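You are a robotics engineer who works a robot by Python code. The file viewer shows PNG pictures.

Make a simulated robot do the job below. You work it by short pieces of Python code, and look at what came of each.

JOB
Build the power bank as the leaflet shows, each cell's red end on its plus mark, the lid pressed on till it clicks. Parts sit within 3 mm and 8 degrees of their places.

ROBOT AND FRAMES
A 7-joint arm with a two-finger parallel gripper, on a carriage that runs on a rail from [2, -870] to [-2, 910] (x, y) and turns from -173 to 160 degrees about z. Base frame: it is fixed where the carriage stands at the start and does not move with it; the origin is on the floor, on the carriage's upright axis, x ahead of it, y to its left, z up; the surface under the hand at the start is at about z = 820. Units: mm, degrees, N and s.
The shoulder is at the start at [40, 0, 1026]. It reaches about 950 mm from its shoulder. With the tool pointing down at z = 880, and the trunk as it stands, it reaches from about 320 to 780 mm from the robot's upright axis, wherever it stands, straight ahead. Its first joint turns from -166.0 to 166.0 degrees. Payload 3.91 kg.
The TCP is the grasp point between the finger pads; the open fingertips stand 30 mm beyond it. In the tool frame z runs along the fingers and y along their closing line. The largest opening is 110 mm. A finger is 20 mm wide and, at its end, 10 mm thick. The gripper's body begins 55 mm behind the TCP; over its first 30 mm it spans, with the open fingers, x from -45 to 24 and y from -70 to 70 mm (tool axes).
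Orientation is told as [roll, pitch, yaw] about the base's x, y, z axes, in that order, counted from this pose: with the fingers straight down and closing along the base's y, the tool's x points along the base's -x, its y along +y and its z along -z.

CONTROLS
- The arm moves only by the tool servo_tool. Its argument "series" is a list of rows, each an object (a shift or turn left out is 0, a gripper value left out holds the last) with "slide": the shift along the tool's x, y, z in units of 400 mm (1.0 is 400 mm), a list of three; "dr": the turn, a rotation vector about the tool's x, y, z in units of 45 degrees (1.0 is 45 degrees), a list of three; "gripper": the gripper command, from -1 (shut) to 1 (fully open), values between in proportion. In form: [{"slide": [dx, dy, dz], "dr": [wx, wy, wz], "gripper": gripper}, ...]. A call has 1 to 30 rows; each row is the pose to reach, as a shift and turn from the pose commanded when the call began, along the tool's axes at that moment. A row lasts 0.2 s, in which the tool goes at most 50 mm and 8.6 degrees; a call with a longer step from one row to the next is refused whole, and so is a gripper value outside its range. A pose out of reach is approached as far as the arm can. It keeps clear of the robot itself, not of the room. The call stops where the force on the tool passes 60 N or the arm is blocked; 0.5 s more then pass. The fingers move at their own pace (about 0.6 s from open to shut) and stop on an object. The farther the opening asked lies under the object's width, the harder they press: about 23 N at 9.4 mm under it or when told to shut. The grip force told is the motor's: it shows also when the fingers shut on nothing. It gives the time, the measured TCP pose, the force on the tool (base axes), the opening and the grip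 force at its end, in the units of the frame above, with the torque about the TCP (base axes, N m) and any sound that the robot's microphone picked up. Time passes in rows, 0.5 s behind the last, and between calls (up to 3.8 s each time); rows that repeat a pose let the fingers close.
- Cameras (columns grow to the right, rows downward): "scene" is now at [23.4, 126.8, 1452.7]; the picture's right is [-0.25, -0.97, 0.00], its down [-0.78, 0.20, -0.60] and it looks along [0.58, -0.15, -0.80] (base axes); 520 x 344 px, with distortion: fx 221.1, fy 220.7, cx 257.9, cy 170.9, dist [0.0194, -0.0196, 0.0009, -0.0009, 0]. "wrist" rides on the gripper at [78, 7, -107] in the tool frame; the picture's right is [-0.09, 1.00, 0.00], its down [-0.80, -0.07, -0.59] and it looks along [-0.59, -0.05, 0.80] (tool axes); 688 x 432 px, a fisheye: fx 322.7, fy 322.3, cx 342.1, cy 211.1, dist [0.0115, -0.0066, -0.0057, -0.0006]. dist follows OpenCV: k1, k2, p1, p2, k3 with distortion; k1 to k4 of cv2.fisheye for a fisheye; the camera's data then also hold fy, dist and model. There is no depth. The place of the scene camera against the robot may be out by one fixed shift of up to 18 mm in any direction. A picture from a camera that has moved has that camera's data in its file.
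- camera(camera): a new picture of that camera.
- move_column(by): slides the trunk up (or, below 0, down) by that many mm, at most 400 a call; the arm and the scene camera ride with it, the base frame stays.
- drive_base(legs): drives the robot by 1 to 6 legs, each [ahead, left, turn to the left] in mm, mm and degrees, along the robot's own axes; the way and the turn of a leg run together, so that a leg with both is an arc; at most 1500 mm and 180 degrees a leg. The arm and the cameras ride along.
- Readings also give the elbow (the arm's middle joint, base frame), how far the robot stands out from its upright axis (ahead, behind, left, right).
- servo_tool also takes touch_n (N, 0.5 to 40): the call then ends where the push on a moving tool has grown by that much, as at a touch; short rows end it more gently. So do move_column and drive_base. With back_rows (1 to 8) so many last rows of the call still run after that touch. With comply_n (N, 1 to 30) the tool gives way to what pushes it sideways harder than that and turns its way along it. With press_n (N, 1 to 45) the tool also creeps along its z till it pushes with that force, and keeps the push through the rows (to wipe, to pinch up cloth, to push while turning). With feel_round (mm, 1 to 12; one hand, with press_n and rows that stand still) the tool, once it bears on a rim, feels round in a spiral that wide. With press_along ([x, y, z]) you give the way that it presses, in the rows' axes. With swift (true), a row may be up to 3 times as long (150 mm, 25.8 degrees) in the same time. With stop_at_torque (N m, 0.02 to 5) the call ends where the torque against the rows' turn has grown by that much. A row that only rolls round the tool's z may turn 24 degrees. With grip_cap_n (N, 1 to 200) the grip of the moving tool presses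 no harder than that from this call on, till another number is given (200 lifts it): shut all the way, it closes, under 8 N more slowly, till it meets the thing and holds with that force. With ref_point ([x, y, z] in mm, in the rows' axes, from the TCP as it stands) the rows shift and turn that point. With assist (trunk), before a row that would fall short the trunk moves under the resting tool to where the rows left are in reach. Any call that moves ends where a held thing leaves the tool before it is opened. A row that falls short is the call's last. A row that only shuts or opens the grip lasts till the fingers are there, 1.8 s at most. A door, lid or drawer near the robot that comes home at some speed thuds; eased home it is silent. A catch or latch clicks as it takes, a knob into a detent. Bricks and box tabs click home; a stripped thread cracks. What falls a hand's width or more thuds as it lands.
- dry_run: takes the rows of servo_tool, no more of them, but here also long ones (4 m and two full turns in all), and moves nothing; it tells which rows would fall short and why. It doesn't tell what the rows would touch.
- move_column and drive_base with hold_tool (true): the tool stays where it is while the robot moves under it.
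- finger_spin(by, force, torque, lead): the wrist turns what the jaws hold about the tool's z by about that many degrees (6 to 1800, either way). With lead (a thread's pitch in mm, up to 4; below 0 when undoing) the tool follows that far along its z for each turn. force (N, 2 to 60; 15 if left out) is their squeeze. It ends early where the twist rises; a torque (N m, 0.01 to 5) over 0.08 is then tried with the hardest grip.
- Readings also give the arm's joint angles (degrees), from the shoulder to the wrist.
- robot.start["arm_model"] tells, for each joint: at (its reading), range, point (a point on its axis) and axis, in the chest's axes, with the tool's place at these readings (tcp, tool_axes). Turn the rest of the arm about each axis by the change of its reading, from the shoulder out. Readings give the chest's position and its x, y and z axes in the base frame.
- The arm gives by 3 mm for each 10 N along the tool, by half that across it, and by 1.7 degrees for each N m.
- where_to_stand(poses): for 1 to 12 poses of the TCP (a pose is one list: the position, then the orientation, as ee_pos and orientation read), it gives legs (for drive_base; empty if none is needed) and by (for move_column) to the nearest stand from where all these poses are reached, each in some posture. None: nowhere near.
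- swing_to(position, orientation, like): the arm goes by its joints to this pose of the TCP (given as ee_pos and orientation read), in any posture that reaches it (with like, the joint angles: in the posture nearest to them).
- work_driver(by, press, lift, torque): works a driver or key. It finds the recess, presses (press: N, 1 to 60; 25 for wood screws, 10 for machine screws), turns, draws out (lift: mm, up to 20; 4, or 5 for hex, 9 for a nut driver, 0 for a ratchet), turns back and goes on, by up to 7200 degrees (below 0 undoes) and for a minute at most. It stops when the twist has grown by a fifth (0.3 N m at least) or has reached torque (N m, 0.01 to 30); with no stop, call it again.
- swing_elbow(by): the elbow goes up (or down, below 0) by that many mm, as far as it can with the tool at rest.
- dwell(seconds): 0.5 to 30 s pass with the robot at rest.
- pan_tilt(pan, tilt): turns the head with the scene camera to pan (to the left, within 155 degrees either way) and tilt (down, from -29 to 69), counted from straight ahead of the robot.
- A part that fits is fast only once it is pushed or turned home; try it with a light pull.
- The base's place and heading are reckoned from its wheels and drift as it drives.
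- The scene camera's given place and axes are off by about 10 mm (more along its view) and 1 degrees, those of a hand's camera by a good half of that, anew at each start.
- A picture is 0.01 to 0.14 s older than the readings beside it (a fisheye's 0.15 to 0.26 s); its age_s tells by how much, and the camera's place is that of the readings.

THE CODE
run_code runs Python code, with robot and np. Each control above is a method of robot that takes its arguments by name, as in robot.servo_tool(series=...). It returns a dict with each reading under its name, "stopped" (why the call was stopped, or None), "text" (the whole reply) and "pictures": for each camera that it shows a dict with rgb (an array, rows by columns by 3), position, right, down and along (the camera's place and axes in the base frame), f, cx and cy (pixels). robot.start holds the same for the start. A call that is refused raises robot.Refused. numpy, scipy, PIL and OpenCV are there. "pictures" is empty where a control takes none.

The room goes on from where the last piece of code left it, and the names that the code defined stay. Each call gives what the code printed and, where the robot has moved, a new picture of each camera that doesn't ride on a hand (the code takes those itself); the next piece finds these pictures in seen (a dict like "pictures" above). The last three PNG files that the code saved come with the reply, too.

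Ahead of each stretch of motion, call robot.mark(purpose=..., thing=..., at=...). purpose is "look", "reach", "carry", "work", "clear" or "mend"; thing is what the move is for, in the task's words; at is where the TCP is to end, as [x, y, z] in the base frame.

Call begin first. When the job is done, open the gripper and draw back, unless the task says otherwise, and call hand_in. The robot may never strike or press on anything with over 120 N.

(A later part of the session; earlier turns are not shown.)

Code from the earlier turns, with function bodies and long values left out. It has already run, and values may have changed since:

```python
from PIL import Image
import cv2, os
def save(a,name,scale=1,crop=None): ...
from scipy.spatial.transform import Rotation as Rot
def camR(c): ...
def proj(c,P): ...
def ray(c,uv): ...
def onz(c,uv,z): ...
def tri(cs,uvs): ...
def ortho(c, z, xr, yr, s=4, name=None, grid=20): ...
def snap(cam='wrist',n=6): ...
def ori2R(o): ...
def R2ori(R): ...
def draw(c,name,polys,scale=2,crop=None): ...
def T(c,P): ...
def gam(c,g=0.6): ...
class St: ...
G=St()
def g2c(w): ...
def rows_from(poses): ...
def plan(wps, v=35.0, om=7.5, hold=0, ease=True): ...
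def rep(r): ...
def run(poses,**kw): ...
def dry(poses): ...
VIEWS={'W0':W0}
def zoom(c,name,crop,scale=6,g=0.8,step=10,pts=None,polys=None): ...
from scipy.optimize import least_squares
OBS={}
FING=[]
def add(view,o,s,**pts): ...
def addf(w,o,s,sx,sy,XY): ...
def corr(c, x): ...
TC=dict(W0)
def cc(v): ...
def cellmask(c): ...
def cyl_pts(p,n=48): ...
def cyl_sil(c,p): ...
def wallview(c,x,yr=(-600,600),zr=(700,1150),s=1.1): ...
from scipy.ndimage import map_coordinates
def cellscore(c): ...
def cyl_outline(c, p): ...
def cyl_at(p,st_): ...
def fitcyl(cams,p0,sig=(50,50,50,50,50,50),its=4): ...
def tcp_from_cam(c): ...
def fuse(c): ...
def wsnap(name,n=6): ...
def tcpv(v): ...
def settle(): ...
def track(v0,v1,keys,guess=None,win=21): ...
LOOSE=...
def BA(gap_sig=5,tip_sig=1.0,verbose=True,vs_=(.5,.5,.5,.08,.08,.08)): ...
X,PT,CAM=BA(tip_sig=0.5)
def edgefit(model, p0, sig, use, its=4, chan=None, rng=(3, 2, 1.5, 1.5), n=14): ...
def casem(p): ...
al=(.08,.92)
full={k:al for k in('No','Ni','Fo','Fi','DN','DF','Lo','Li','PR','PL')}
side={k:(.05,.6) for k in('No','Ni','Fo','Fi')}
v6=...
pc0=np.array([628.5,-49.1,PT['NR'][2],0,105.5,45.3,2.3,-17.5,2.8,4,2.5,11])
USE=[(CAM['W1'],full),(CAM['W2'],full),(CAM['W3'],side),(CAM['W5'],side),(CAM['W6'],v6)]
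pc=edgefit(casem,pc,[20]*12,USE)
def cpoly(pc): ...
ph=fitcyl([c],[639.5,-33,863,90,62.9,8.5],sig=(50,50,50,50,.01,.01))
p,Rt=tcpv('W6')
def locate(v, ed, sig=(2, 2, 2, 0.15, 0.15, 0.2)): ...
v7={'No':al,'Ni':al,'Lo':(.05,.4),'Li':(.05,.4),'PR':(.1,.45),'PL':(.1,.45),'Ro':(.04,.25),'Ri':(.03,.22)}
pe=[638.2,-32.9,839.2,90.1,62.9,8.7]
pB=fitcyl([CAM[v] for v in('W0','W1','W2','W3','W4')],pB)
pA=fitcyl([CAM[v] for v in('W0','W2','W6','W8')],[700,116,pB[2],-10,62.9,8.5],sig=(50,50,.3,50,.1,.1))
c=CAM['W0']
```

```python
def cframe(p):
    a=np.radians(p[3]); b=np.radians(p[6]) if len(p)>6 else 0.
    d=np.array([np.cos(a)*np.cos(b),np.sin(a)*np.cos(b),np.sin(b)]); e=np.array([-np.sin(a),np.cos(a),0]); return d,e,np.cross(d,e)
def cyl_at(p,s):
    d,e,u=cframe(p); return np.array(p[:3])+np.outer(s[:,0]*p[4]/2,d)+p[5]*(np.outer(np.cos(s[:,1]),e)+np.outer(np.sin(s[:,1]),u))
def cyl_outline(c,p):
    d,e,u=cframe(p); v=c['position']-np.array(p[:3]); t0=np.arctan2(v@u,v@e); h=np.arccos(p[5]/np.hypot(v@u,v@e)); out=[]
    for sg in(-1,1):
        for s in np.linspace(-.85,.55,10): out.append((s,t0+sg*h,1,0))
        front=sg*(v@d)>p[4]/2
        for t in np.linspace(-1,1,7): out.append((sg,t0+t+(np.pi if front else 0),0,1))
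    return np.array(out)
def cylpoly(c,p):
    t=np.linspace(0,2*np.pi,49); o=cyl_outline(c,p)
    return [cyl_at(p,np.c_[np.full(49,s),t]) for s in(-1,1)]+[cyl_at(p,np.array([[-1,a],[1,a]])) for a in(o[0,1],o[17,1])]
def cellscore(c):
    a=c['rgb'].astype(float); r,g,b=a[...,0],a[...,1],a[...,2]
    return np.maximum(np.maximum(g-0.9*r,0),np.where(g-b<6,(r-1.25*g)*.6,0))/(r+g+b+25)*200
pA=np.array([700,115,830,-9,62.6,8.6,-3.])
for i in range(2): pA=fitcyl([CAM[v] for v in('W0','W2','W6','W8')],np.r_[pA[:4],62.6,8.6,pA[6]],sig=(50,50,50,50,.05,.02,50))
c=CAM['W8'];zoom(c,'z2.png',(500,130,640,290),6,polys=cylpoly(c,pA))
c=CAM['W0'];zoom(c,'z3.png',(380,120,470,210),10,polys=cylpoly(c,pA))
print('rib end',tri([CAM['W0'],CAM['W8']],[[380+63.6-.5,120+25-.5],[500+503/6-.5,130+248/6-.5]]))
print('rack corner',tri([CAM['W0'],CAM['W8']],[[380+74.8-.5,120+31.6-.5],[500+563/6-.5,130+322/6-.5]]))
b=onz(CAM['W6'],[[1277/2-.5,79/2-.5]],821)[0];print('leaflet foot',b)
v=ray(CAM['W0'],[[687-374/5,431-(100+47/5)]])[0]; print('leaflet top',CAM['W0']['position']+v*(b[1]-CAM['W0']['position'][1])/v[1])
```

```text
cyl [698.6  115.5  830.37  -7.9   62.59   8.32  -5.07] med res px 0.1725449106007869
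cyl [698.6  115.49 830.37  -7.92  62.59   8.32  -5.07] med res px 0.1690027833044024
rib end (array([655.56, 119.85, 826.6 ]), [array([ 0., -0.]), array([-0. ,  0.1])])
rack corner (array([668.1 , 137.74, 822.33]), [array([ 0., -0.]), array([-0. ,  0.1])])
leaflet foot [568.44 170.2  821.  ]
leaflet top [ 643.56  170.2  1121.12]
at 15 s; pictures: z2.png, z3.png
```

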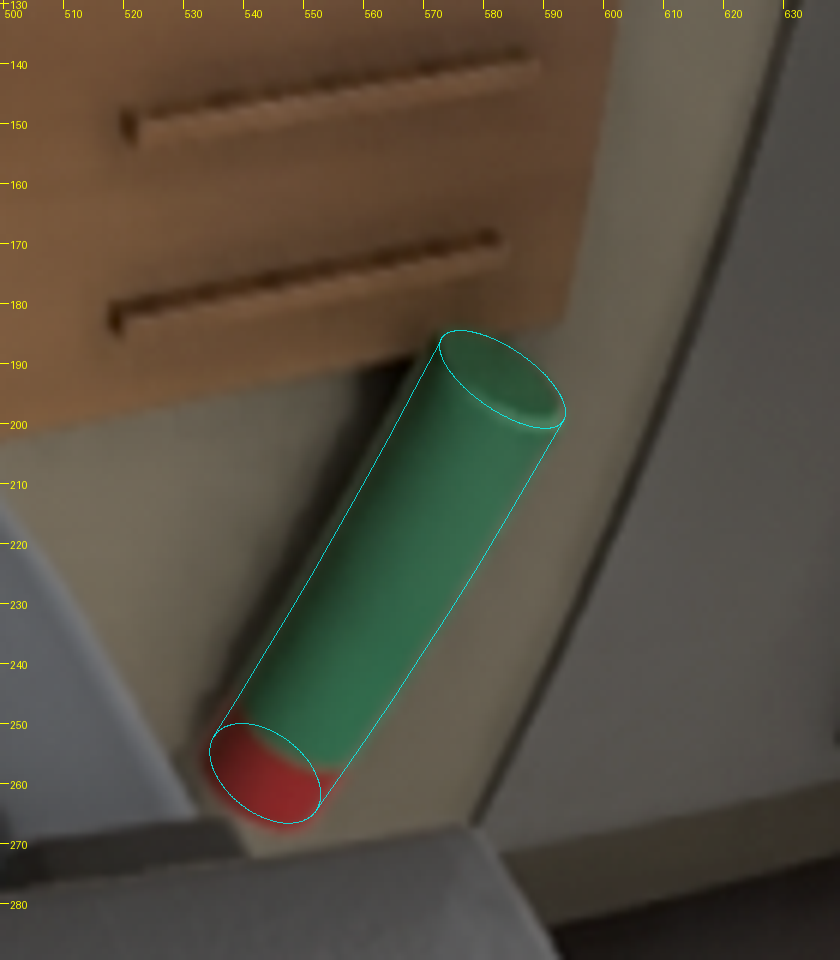

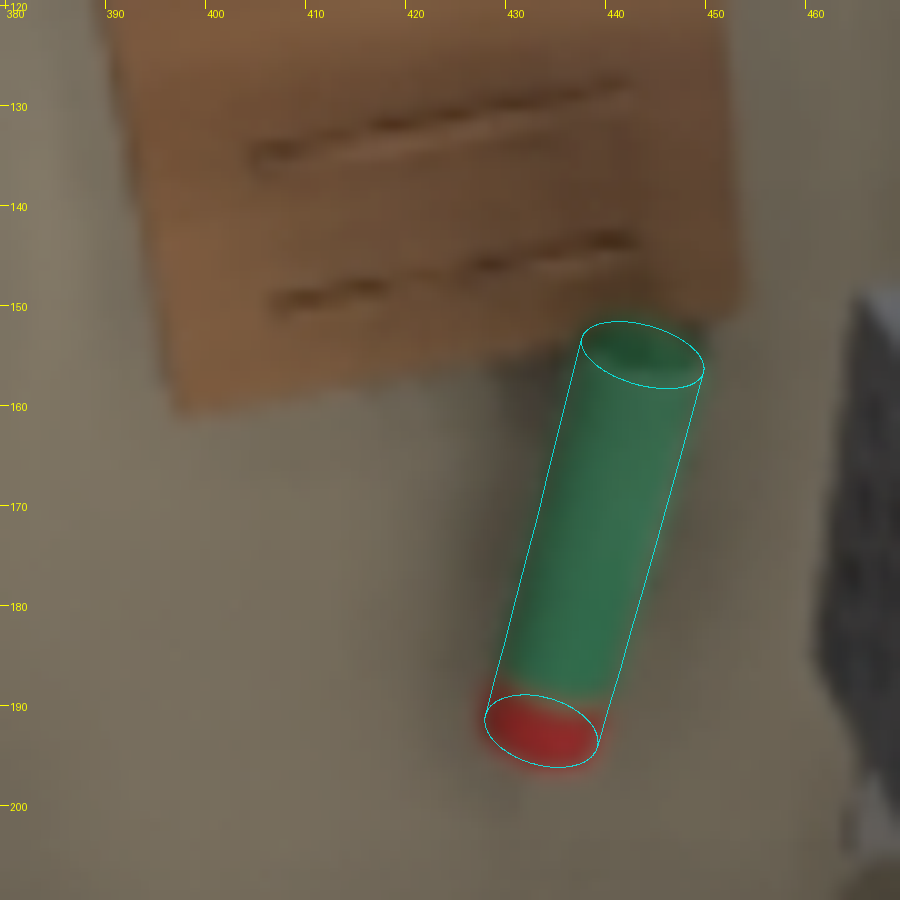

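```python
oA=[4.3,0,82]; RA=ori2R(oA); gA=pA[:3]-RA@np.array([0,0.7,31.3]); print(gA)
robot.mark(purpose='reach',thing='left cell',at=list(map(float,gA)))
ps=plan([([642,-22,898],[0,0,6],78),([675,55,905],[2.5,0,50],None),(gA-RA[:,2]*24,oA,None)],v=28,hold=2)
dry(ps)
r=run(ps); print(r['elbow'])
W9=wsnap('W9'); c=cc('W9'); CAM['W9']=c
save(gam(W9,0.8)['rgb'],'w1.png',2)
zoom(c,'z.png',(220,100,480,240),5,polys=cylpoly(c,pA))
```

```text
[701.61 115.06 861.53]
every row is in reach
t 18.0 pos [700.5, 113.5, 885.7] ori [4.3, -0.1, 81.9] F [-0.5, -0.6, 0.0] T [-0.03, -0.02, -0.01] w 76.4 gf 0.1 stop None
    mean force: [-0.16, 0.33, 0.1]
    joint angles: [-1.1, 58.7, 18.3, 55.8, -14.8, 71.6, -65.3]
    joints allow a turn about the tool's z of: [260.0, -120.0]
    cmd [703.39 114.81 885.47] [ 4.3  0.  82. ]
[383.9, 17.9, 1193.8]
ee-cmd [-2.89 -1.31  0.23] cam-cmd [-0.27 -1.54  1.23] [ 0.  -0.1 -0.1] [-0.08 -0.14 -0.05]
at 18 s; pictures: scene, w1.png, z.png
```

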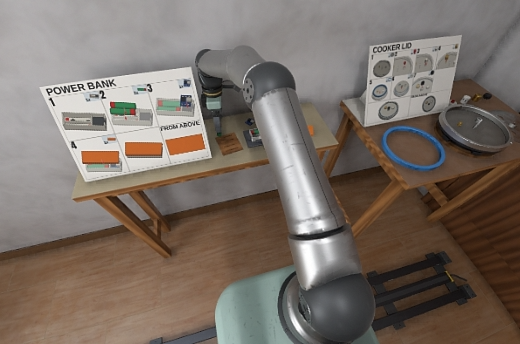

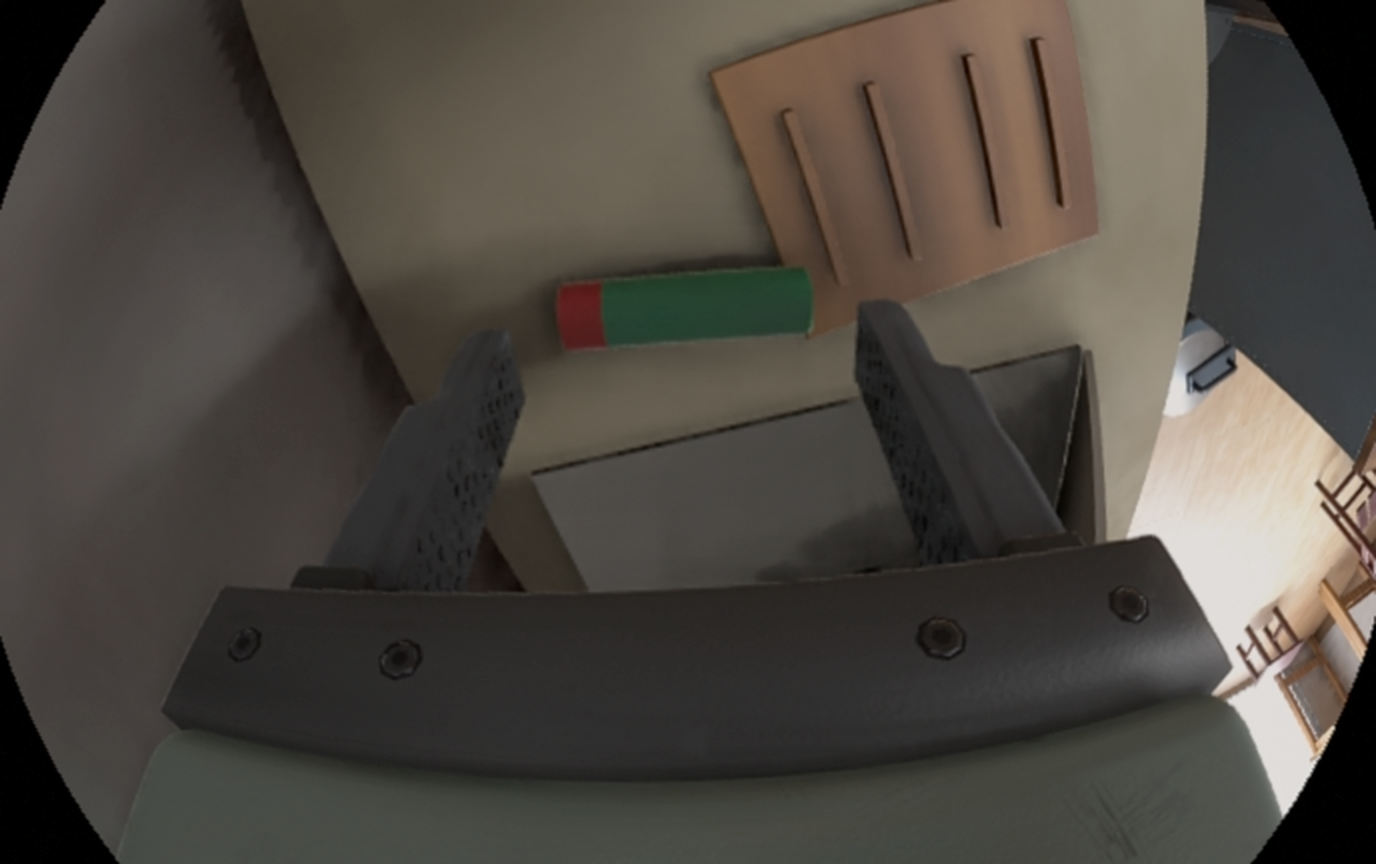

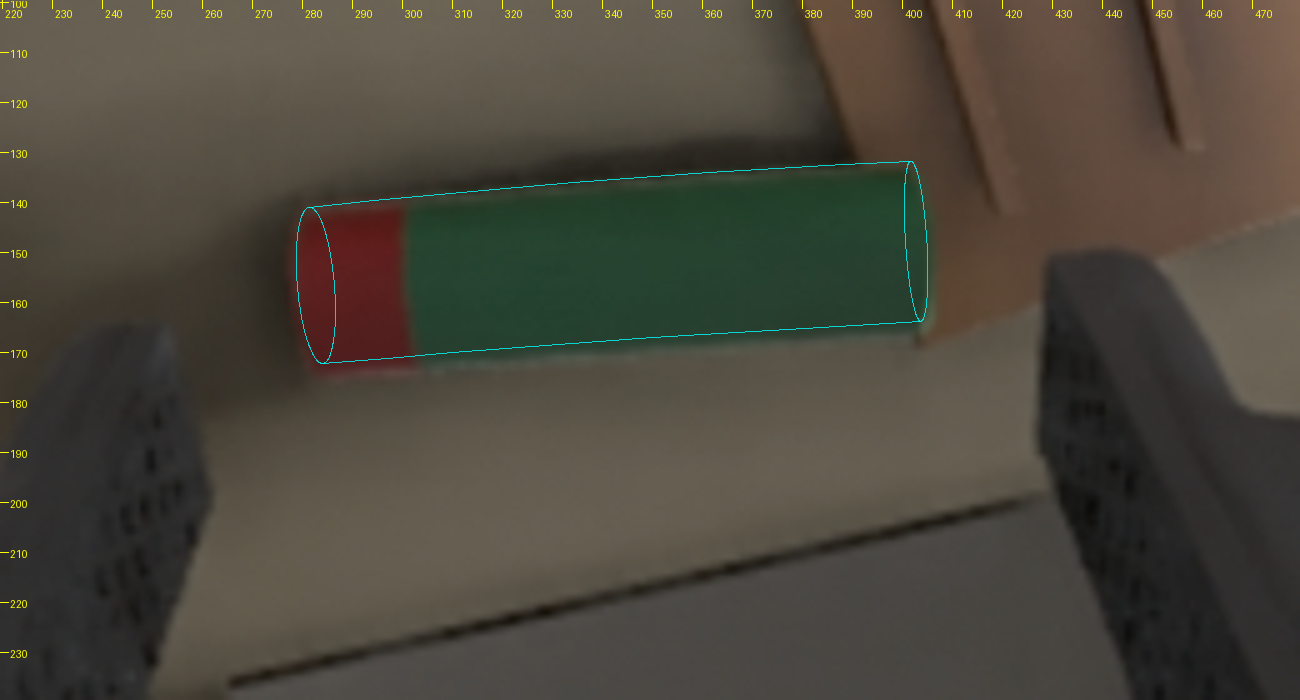

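```python
pA2=fitcyl([CAM[v] for v in('W0','W9','W9')],np.r_[pA[:2],830.8,pA[3],62.8,8.6,-4.3],sig=(50,50,.1,50,.05,.02,.2))
p,Rt=tcpv('W9'); it=Rt.T@(pA2[:3]-p); print('in tool',it)
assert abs(it[0])<4 and abs(it[1])<4 and abs(it[2]-55)<3
tp=G.p+G.R@(it-np.array([0,0.7,31.2])); print(tp)
robot.mark(purpose='reach',thing='left cell',at=list(map(float,tp)))
ps=plan([(tp,oA,None)],v=8,hold=1)
r=run(ps+[(ps[-1][0],ps[-1][1],0)]*6,grip_cap_n=14)
W10=wsnap('W10'); zoom(cc('W10'),'z.png',(220,120,480,260),5,g=0.6)
```

```text
cyl [698.74 116.24 830.87  -8.18  62.82   8.35  -4.42] med res px 0.2247275853409314
in tool [-1.5   0.02 55.12]
[702.5  116.45 861.56]
t 20.7 pos [700.2, 116.1, 863.5] ori [4.3, -0.1, 81.9] F [-1.3, -0.4, -1.0] T [0.03, -0.03, -0.02] w 64.1 gf 13.0 stop None
    mean force: [0.08, 0.02, 0.07]
    joint angles: [-1.3, 60.2, 18.0, 56.7, -15.1, 69.3, -64.9]
    joints allow a turn about the tool's z of: [260.0, -120.0]
    cmd [702.5  116.45 861.56] [ 4.3  0.  82. ]
ee-cmd [-2.3  -0.35  1.94] cam-cmd [-0.31 -0.62  0.61] [ 0.  -0.1 -0.1] [ 0.05 -0.12 -0.22]
at 21 s; pictures: scene, z.png
```

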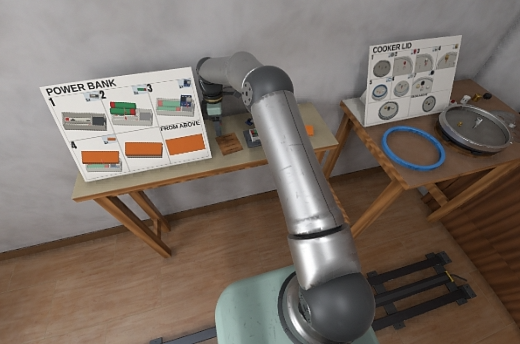

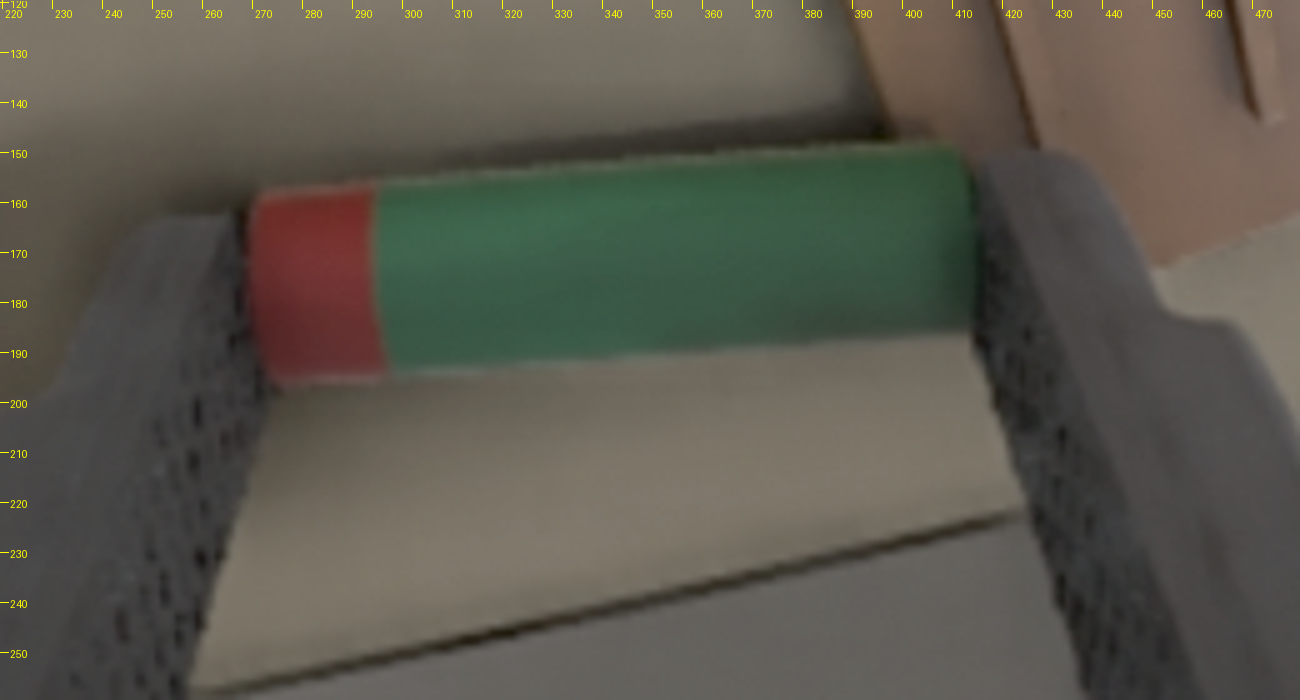

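```python
for v,ang,pit in(('W5',-12.9,0),('W10',-8,-4.3)):
    CAM.setdefault(v,cc(v)); p,Rt=tcpv(v); q=fitcyl([CAM[v]],np.r_[p+Rt[:,2]*31.3,ang,62.8,8.6,pit],sig=(50,50,.05,50,5,5,.05)); print(v,Rt.T@(q[:3]-p))
robot.mark(purpose='carry',thing='left cell into the near bay',at=[617.2,-32.1,880.5])
ps=plan([([699,110,890],[4,0,77],None),([660,40,908],[2,0,38],None),([617.2,-32.1,894],[0,0,0.2],None)],v=25,hold=2)
r=run(ps)
W11=wsnap('W11')
v11={'Fo':al,'Fi':al,'Ro':(.04,.25),'Ri':(.03,.22),'No':al,'Ni':al,'Lo':(.03,.25),'Li':(.03,.25),'PR':(.08,.3),'PL':(.08,.3)}
v11['Fo']=(.4,.9);v11['Fi']=(.01,.06)
locate('W11',v11); zoom(CAM['W11'],'z.png',(150,85,450,250),5,polys=cpoly(pc))
```

```text
cyl [ 716.64 -141.3   827.86  -12.44   63.27    8.6     0.  ] med res px 0.07932209737358344
W5 [-0.34 -0.66 31.3 ]
cyl [699.08 115.99 830.99  -8.06  63.03   8.27  -4.3 ] med res px 0.09478665258941037
W10 [ 0.64  0.35 31.33]
t 23.8 pos [615.9, -31.7, 893.7] ori [0.2, 0.2, 0.4] F [-0.6, -0.5, 0.0] T [-0.02, 0.01, 0.0] w 64.1 gf 12.8 stop None
    mean force: [0.12, -0.34, -0.6]
    joint angles: [3.2, 39.8, 0.0, 88.6, 0.2, 51.7, -3.7]
    joints allow a turn about the tool's z of: [210.0, -210.0]
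    cmd [617.2 -32.1 894. ] [0.  0.  0.2]
ee-cmd [-1.3  0.4 -0.3] cam-cmd [-0.31  2.03  0.78] [0.2 0.2 0.2] [0.19 0.06 0.13]
W11 dx [-0.48 -0.02 -0.1  -0.01  0.11 -0.07] med 0.19375148939409692 tcp [617.25 -31.73 894.21] [0.09 0.1  0.19] tip [617.2  -31.69 864.21]
at 24 s; pictures: scene, z.png
```

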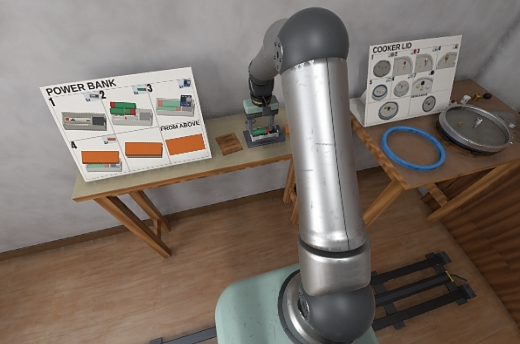

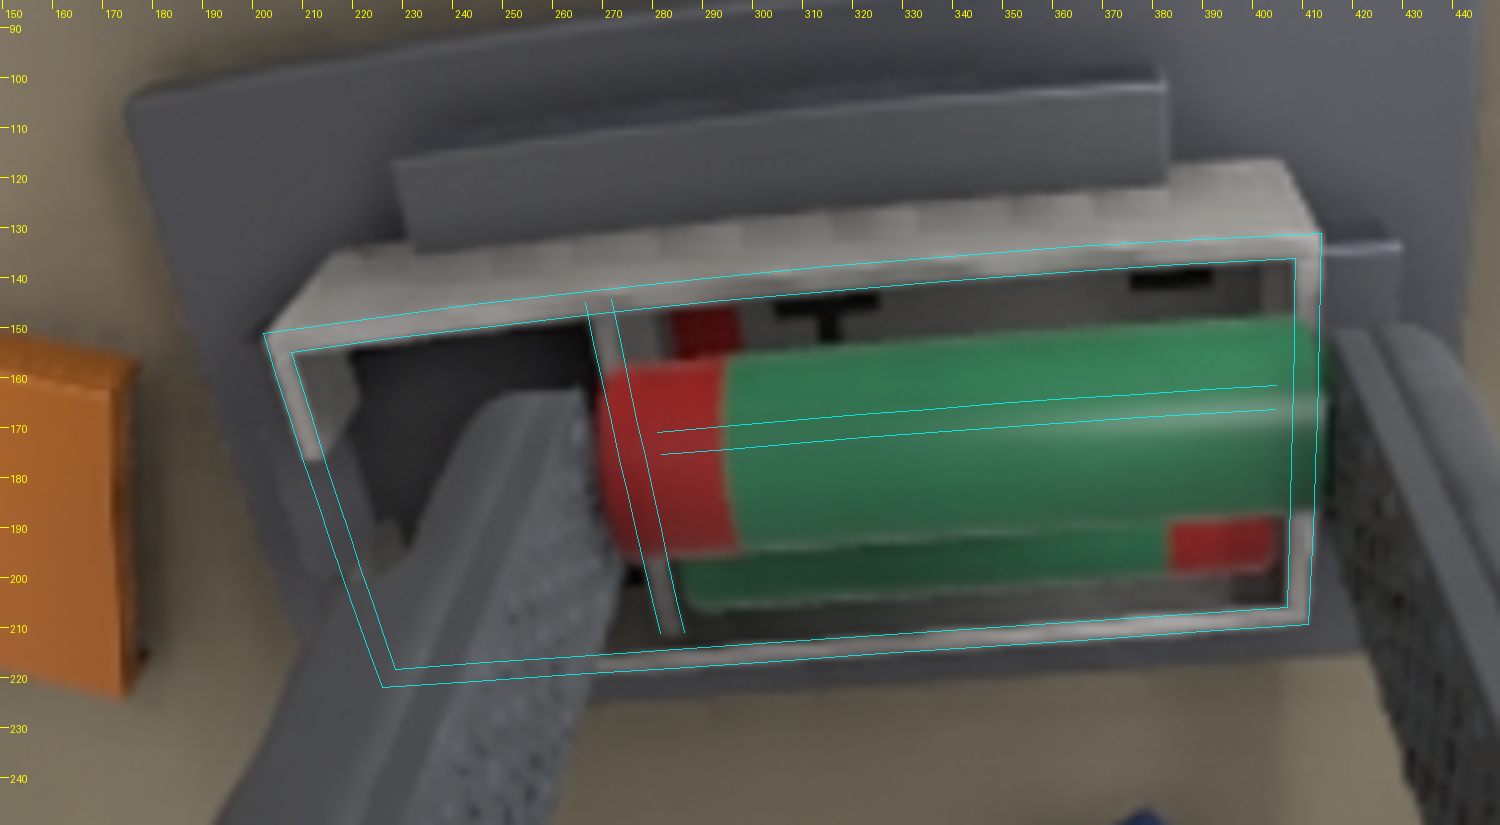

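```python
robot.mark(purpose='carry',thing='left cell into the near bay',at=[617.3,-32.5,880.2])
r=run(plan([([617.3,-32.5,891],[0,0,0.2],None),([617.3,-32.5,880.2],[0,0,0.2],None)],v=3,hold=2),touch_n=3)
W12=wsnap('W12')
v12=dict(v11); v12.update(No=(.02,.3),Ni=(.02,.28),Lo=(.75,.95),Li=(.75,.95),PR=(.03,.1),PL=(.75,.95))
locate('W12',v12); zoom(CAM['W12'],'z.png',(150,105,450,260),5,polys=cpoly(pc)[:0])
```

```text
t 25.4 pos [616.7, -31.2, 879.9] ori [0.2, 0.2, 0.5] F [-0.1, 0.0, -1.2] T [0.0, 0.02, -0.02] w 64.1 gf 12.9 stop None
    mean force: [-0.09, 0.09, -0.37]
    joint angles: [3.2, 41.0, 0.0, 89.0, 0.2, 50.1, -3.8]
    joints allow a turn about the tool's z of: [210.0, -210.0]
    cmd [617.3 -32.5 880.2] [0.  0.  0.2]
ee-cmd [-0.6  1.3 -0.3] cam-cmd [0.07 0.58 0.12] [0.2 0.2 0.3] [0.19 0.18 0.18]
W12 dx [ 0.14 -0.31  0.15 -0.05  0.12 -0.09] med 0.20661048355289668 tcp [616.93 -32.59 879.94] [0.09 0.18 0.21] tip [616.83 -32.54 849.94]
at 25 s; pictures: scene, z.png
```

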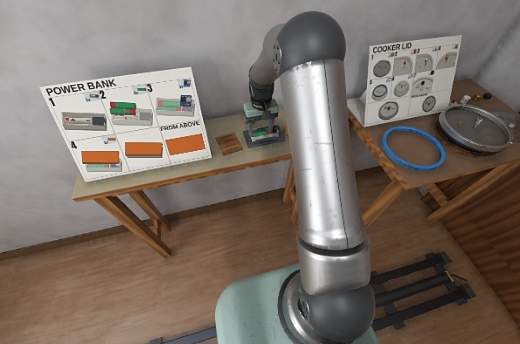

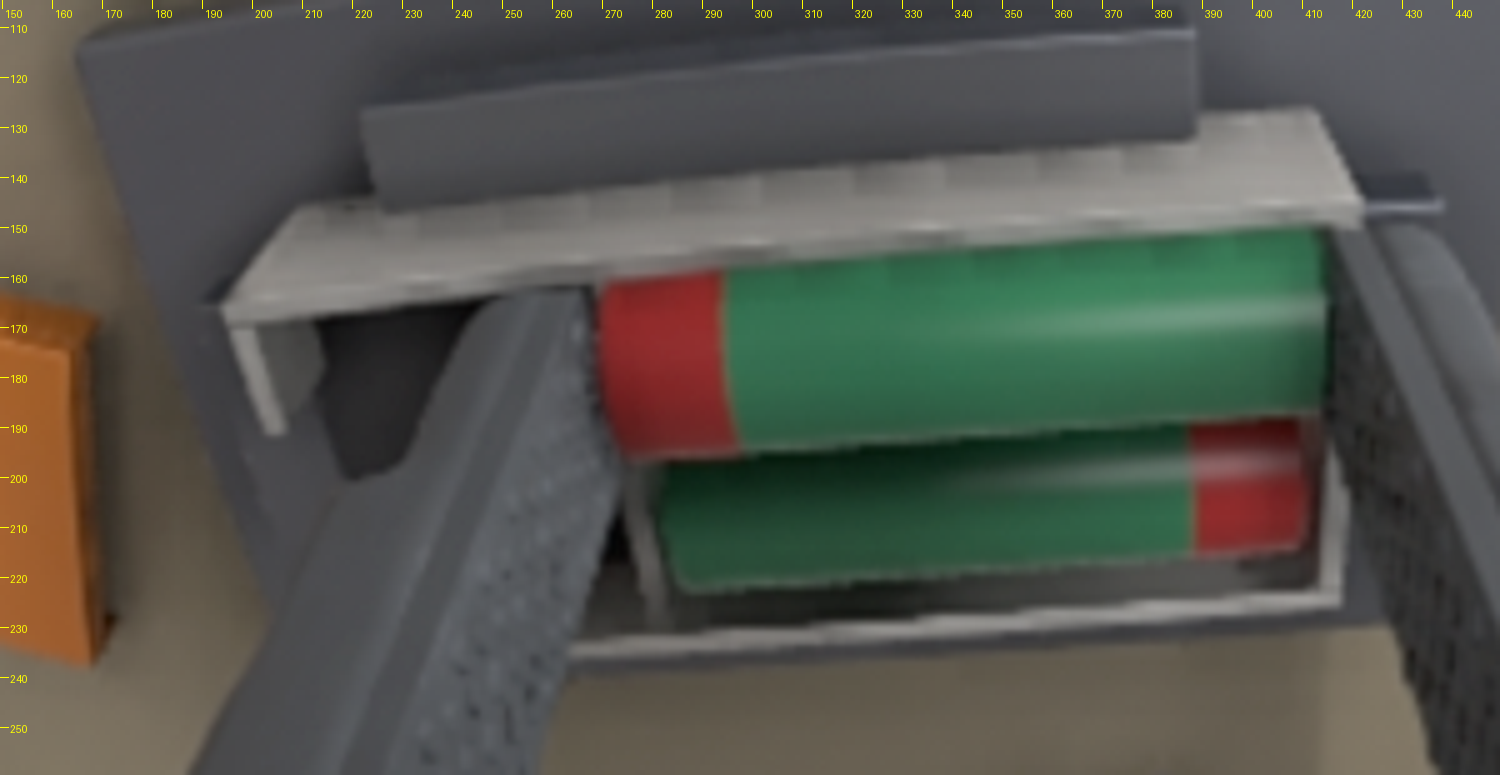

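```python
robot.mark(purpose='clear',thing='cell in the near bay',at=[617.3,-32.5,880.2])
r=run([(G.p,G.R,69),(G.p,G.R,72),(G.p,G.R,72)])
W13=wsnap('W13'); locate('W13',v12)
c=CAM['W13']; pe=[616.6,-31.9,839.2,90.1,62.9,8.6]
zoom(c,'z.png',(150,105,450,260),5,polys=cylpoly(c,pe))
def tile(items,name):
    ims=[]
    for i,(c,crop,s,kw) in enumerate(items):
        zoom(c,'/tmp/_t.png',crop,s,**kw); ims.append(Image.open('/tmp/_t.png').copy())
    W=sum(i.width for i in ims); H=max(i.height for i in ims); o=Image.new('RGB',(W,H)); x=0
    for i in ims: o.paste(i,(x,0)); x+=i.width
    o.save(name)
bp=np.array([PT['b%d'%i] for i in range(1,7)]); bc=bp.mean(0); du=(bp[0]+bp[3]-bp[2]-bp[5]); dv=bp[:3].mean(0)-bp[3:].mean(0)
print(bc,np.degrees(np.arctan2(du[1],du[0])),np.degrees(np.arctan2(dv[1],dv[0])),np.linalg.norm(du)/4,np.linalg.norm(dv))
zoom(CAM['W2'],'z2.png',(375,170,455,240),14,g=0.55)
zoom(CAM['W6'],'z3.png',(330,210,410,280),14,g=0.55)
```

```text
t 26.4 pos [617.4, -32.0, 879.8] ori [0.2, 0.2, 0.5] F [-0.3, 0.0, -0.4] T [0.01, 0.01, 0.02] w 72.3 gf 0.1 stop None
    mean force: [-0.34, -0.32, 0.05]
    joint angles: [3.3, 41.1, 0.0, 88.8, 0.2, 50.2, -3.9]
    joints allow a turn about the tool's z of: [210.0, -210.0]
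    cmd [617.3 -32.5 880.2] [0.  0.  0.2]
ee-cmd [ 0.1  0.5 -0.4] cam-cmd [ 1.36 -0.08 -0.71] [0.2 0.2 0.3] [0.15 0.13 0.17]
W13 dx [ 0.34 -0.85 -0.4   0.03 -0.14  0.04] med 0.19977393606610536 tcp [617.4  -32.96 880.36] [0.21 0.08 0.47] tip [617.36 -32.85 850.36]
[725.11 -19.18 822.11] -143.96199165492845 125.47371394113897 8.992275195143216 27.922558930950412
at 26 s; pictures: scene, z.png, z2.png, z3.png
```

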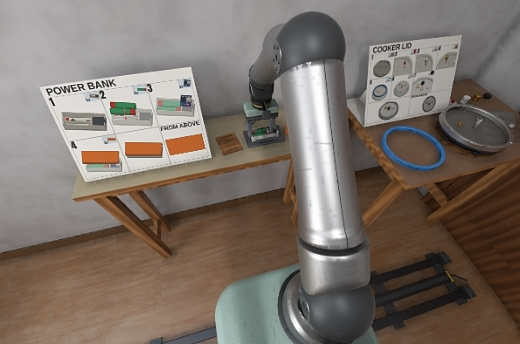

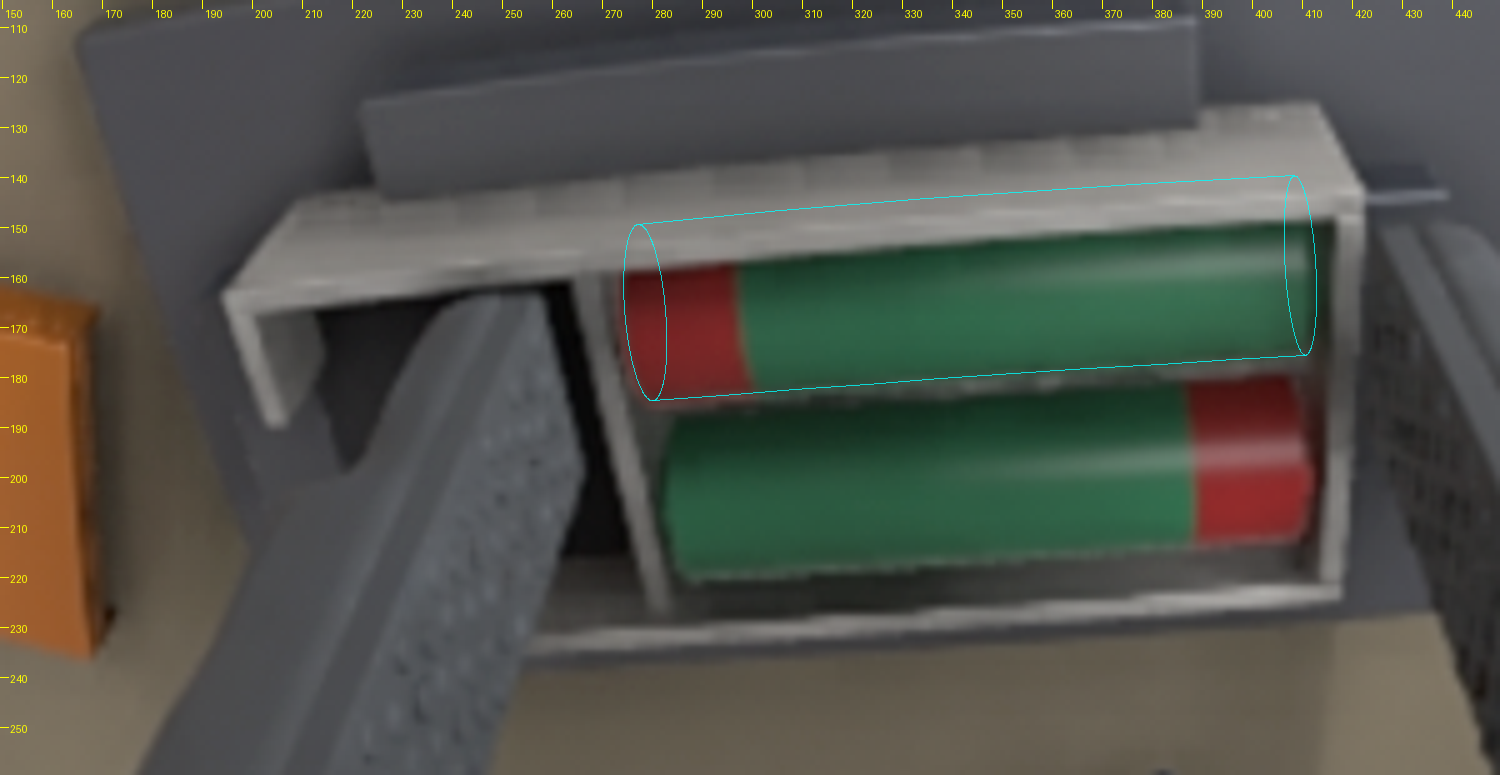

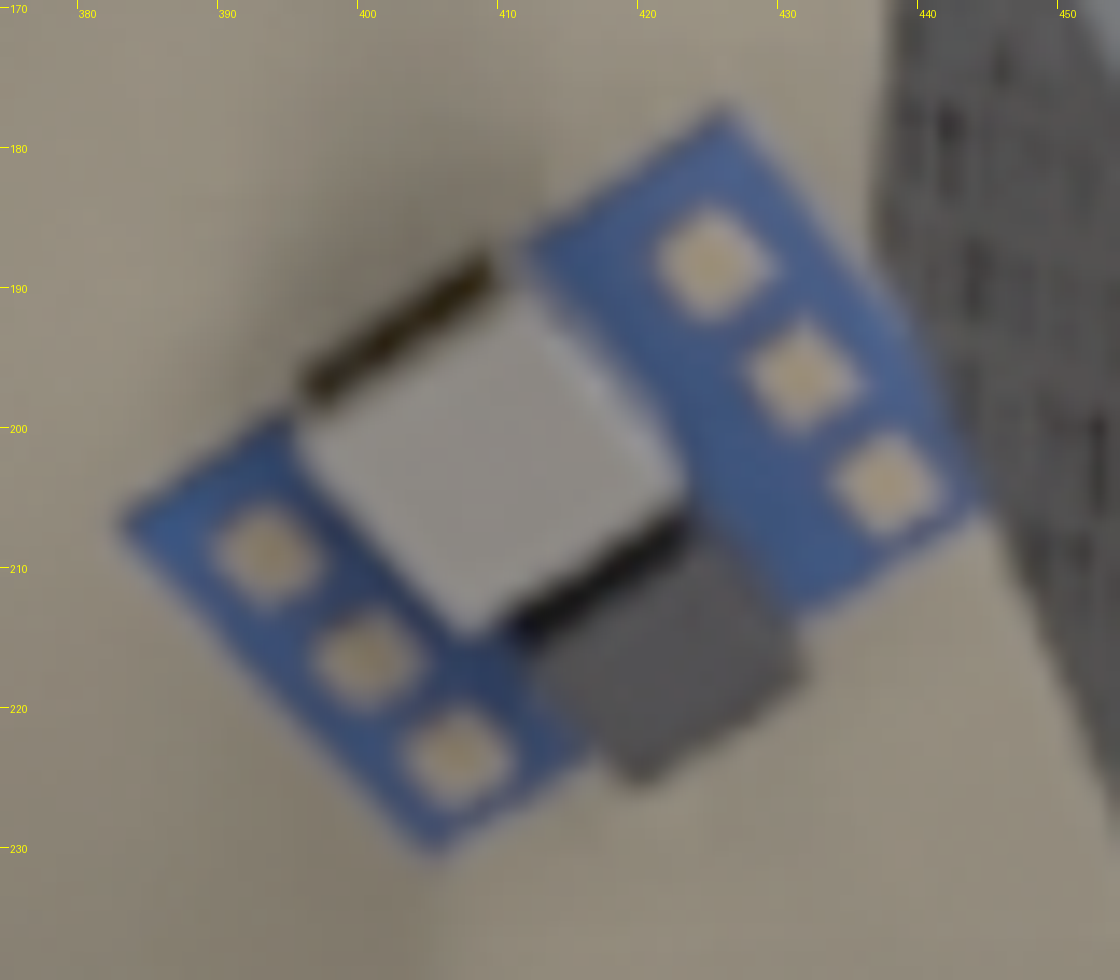

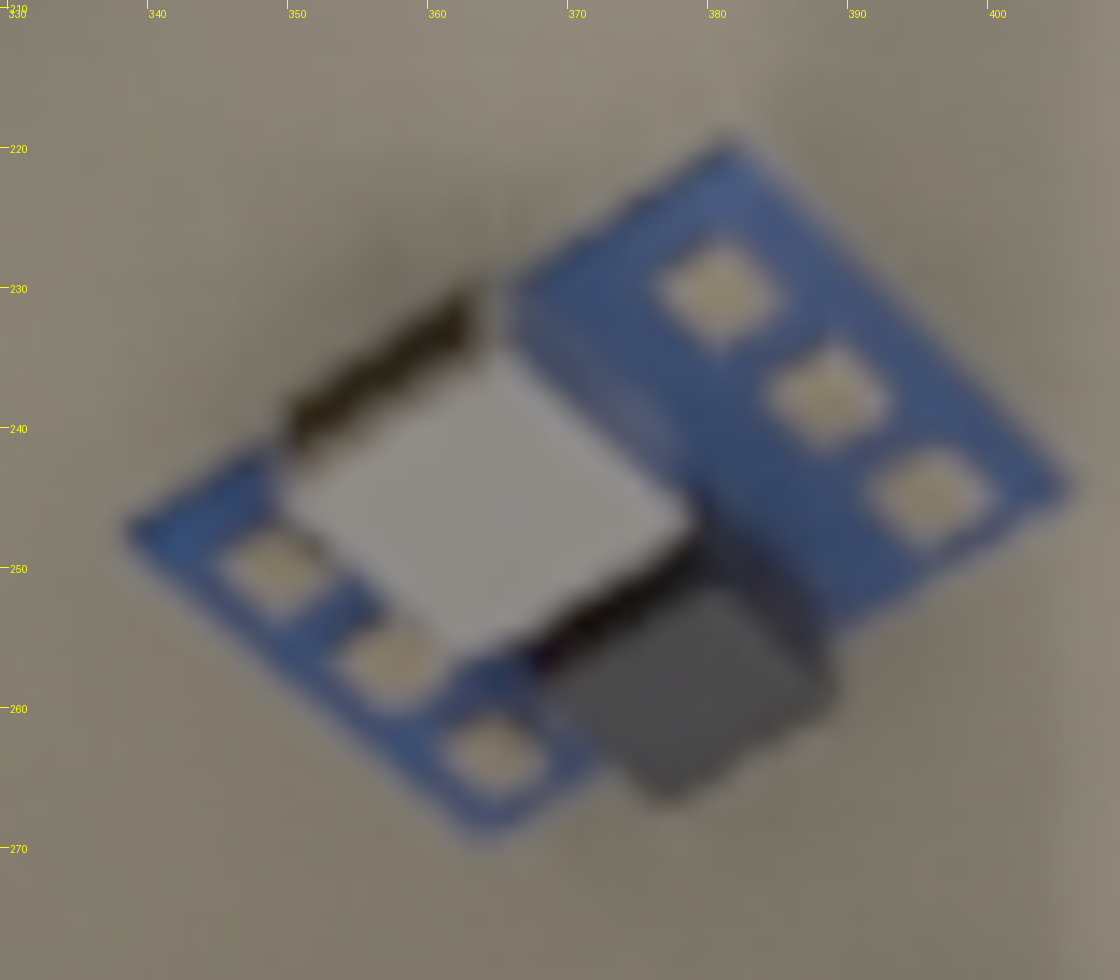

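```python
ab=np.radians(-144.3); U=np.array([np.cos(ab),np.sin(ab),0]); V=np.array([np.sin(ab),-np.cos(ab),0])
z2=lambda X_,Y_:[375+X_/14-.5,170+Y_/14-.5]; z6=lambda X_,Y_:[330+X_/14-.5,210+Y_/14-.5]
for k,a,b in [('pcb f+',(727,106),(733,140)),('pcb f-',(114,528),(121,535)),('pcb b-',(436,862),(485,848)),('pcb b+',(992,512),(1076,490)),
              ('usb f+',(515,290),(499,347)),('usb f-',(290,432),(272,497)),('usb b-',(467,645),(462,666)),('usb b+',(688,503),(700,521)),
              ('chip f+',(712,536),(715,585)),('chip f-',(530,664),(540,684)),('chip b-',(640,792),(668,809)),('chip b+',(812,682),(835,705))]:
    P,e=tri([CAM['W2'],CAM['W6']],[z2(*a),z6(*b)]); d=P-bc
    zz={'p':822.1,'u':828.6,'c':831}[k[0]]; d2=onz(CAM['W2'],[z2(*a)],zz)[0]-bc;d6=onz(CAM['W6'],[z6(*b)],zz)[0]-bc
    print(k,np.array([d@U,d@V,P[2]]),np.array([d2@U,d2@V]),np.array([d6@U,d6@V]))
# pocket floor: where the dark floor meets the far wall / near wall
def onx(c,uv,x): v=ray(c,uv)[0]; return c['position']+v*(x-c['position'][0])/v[0]
def ony(c,uv,y): v=ray(c,uv)[0]; return c['position']+v*(y-c['position'][1])/v[1]
xi=pc[0]+pc[5]/2-pc[6]
print('floor',onx(CAM['W6'],[150+420/5-.5,65+531/5-.5],xi),onx(CAM['W2'],[220+450/5-.5,10+543/5-.5],xi),onx(CAM['W4'],[50+290/6-.5,20+765/6-.5],pc[0]-pc[5]/2+pc[6]))
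print('notch',onz(CAM['W2'],[[220+258/5-.5,10+354/5-.5],[220+285/5-.5,10+492/5-.5]],pc[2]))
print('pocket y',pc[1]-pc[4]/2+pc[6],pc[1]+pc[7]-pc[8]/2)
```

```text
pcb f+ [ 14.47  19.2  819.76] [15.98 19.53] [16.01 20.11]
pcb f- [ 13.86 -20.2  819.32] [ 15.45 -19.24] [ 15.92 -18.45]
pcb b- [-14.9  -19.25 821.45] [-14.51 -19.03] [-14.21 -18.83]
pcb b+ [-23.04  15.79 811.23] [-14.59  17.48] [-13.59  20.04]
usb f+ [ 17.04   6.29 827.26] [18.12  6.57] [17.77  6.93]
usb f- [ 18.98  -6.37 830.07] [18.52 -6.81] [17.48 -7.26]
usb b- [  2.27  -7.36 828.83] [ 1.66 -7.42] [ 2.55 -7.44]
usb b+ [ -1.03   5.42 824.47] [1.63 6.35] [2.61 7.45]
chip f+ [  1.02   6.82 831.36] [0.84 6.74] [0.62 6.64]
chip f- [ -2.08  -5.87 827.58] [ 0.24 -4.89] [ 0.93 -3.92]
chip b- [-12.15  -5.55 829.17] [-10.74  -5.03] [-10.47  -4.51]
chip b+ [-11.48   5.56 829.64] [-10.62   5.88] [-10.03   6.26]
floor [647.7  -95.46 835.85] [647.7  -85.39 835.17] [607.14 -84.26 834.83]
notch [[ 619.76 -100.46  849.07]
 [ 635.14 -100.16  849.07]]
pocket y -99.1402239032608 -68.01730200251927
at 26 s; pictures: none, as the robot has not moved
```

```python
gB=bc+U*2.5; gB[2]=853.2; print(gB)
robot.mark(purpose='reach',thing='circuit board',at=list(map(float,gB)))
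ps=plan([([628,-31.5,893],[0,0,3],66),([690,-24,892],[0,0,27],38),([gB[0],gB[1],872],[0,0,35.7],28)],v=25,hold=2)
r=run(ps)
W14=wsnap('W14'); c=cc('W14'); CAM['W14']=c
save(gam(W14,0.8)['rgb'],'w1.png',2)
zoom(c,'z.png',(265,105,405,215),10,g=0.6,pts=[proj(c,p) for p in bp])
```

```text
[723.08 -20.64 853.2 ]
t 28.4 pos [722.1, -21.2, 873.7] ori [-0.1, 0.1, 35.9] F [-0.1, -0.2, -0.1] T [-0.01, 0.02, 0.01] w 28.3 gf 0.0 stop None
    mean force: [0.84, 0.35, -0.26]
    joint angles: [5.3, 57.9, 7.7, 57.7, -7.3, 65.0, -34.0]
    joints allow a turn about the tool's z of: [230.0, -150.0]
    cmd [723.08 -20.64 872.  ] [ 0.   0.  35.7]
ee-cmd [-0.98 -0.56  1.7 ] cam-cmd [0.21 0.26 1.92] [-0.1  0.1  0.2] [-0.11  0.13  0.08]
at 28 s; pictures: scene, w1.png, z.png
```

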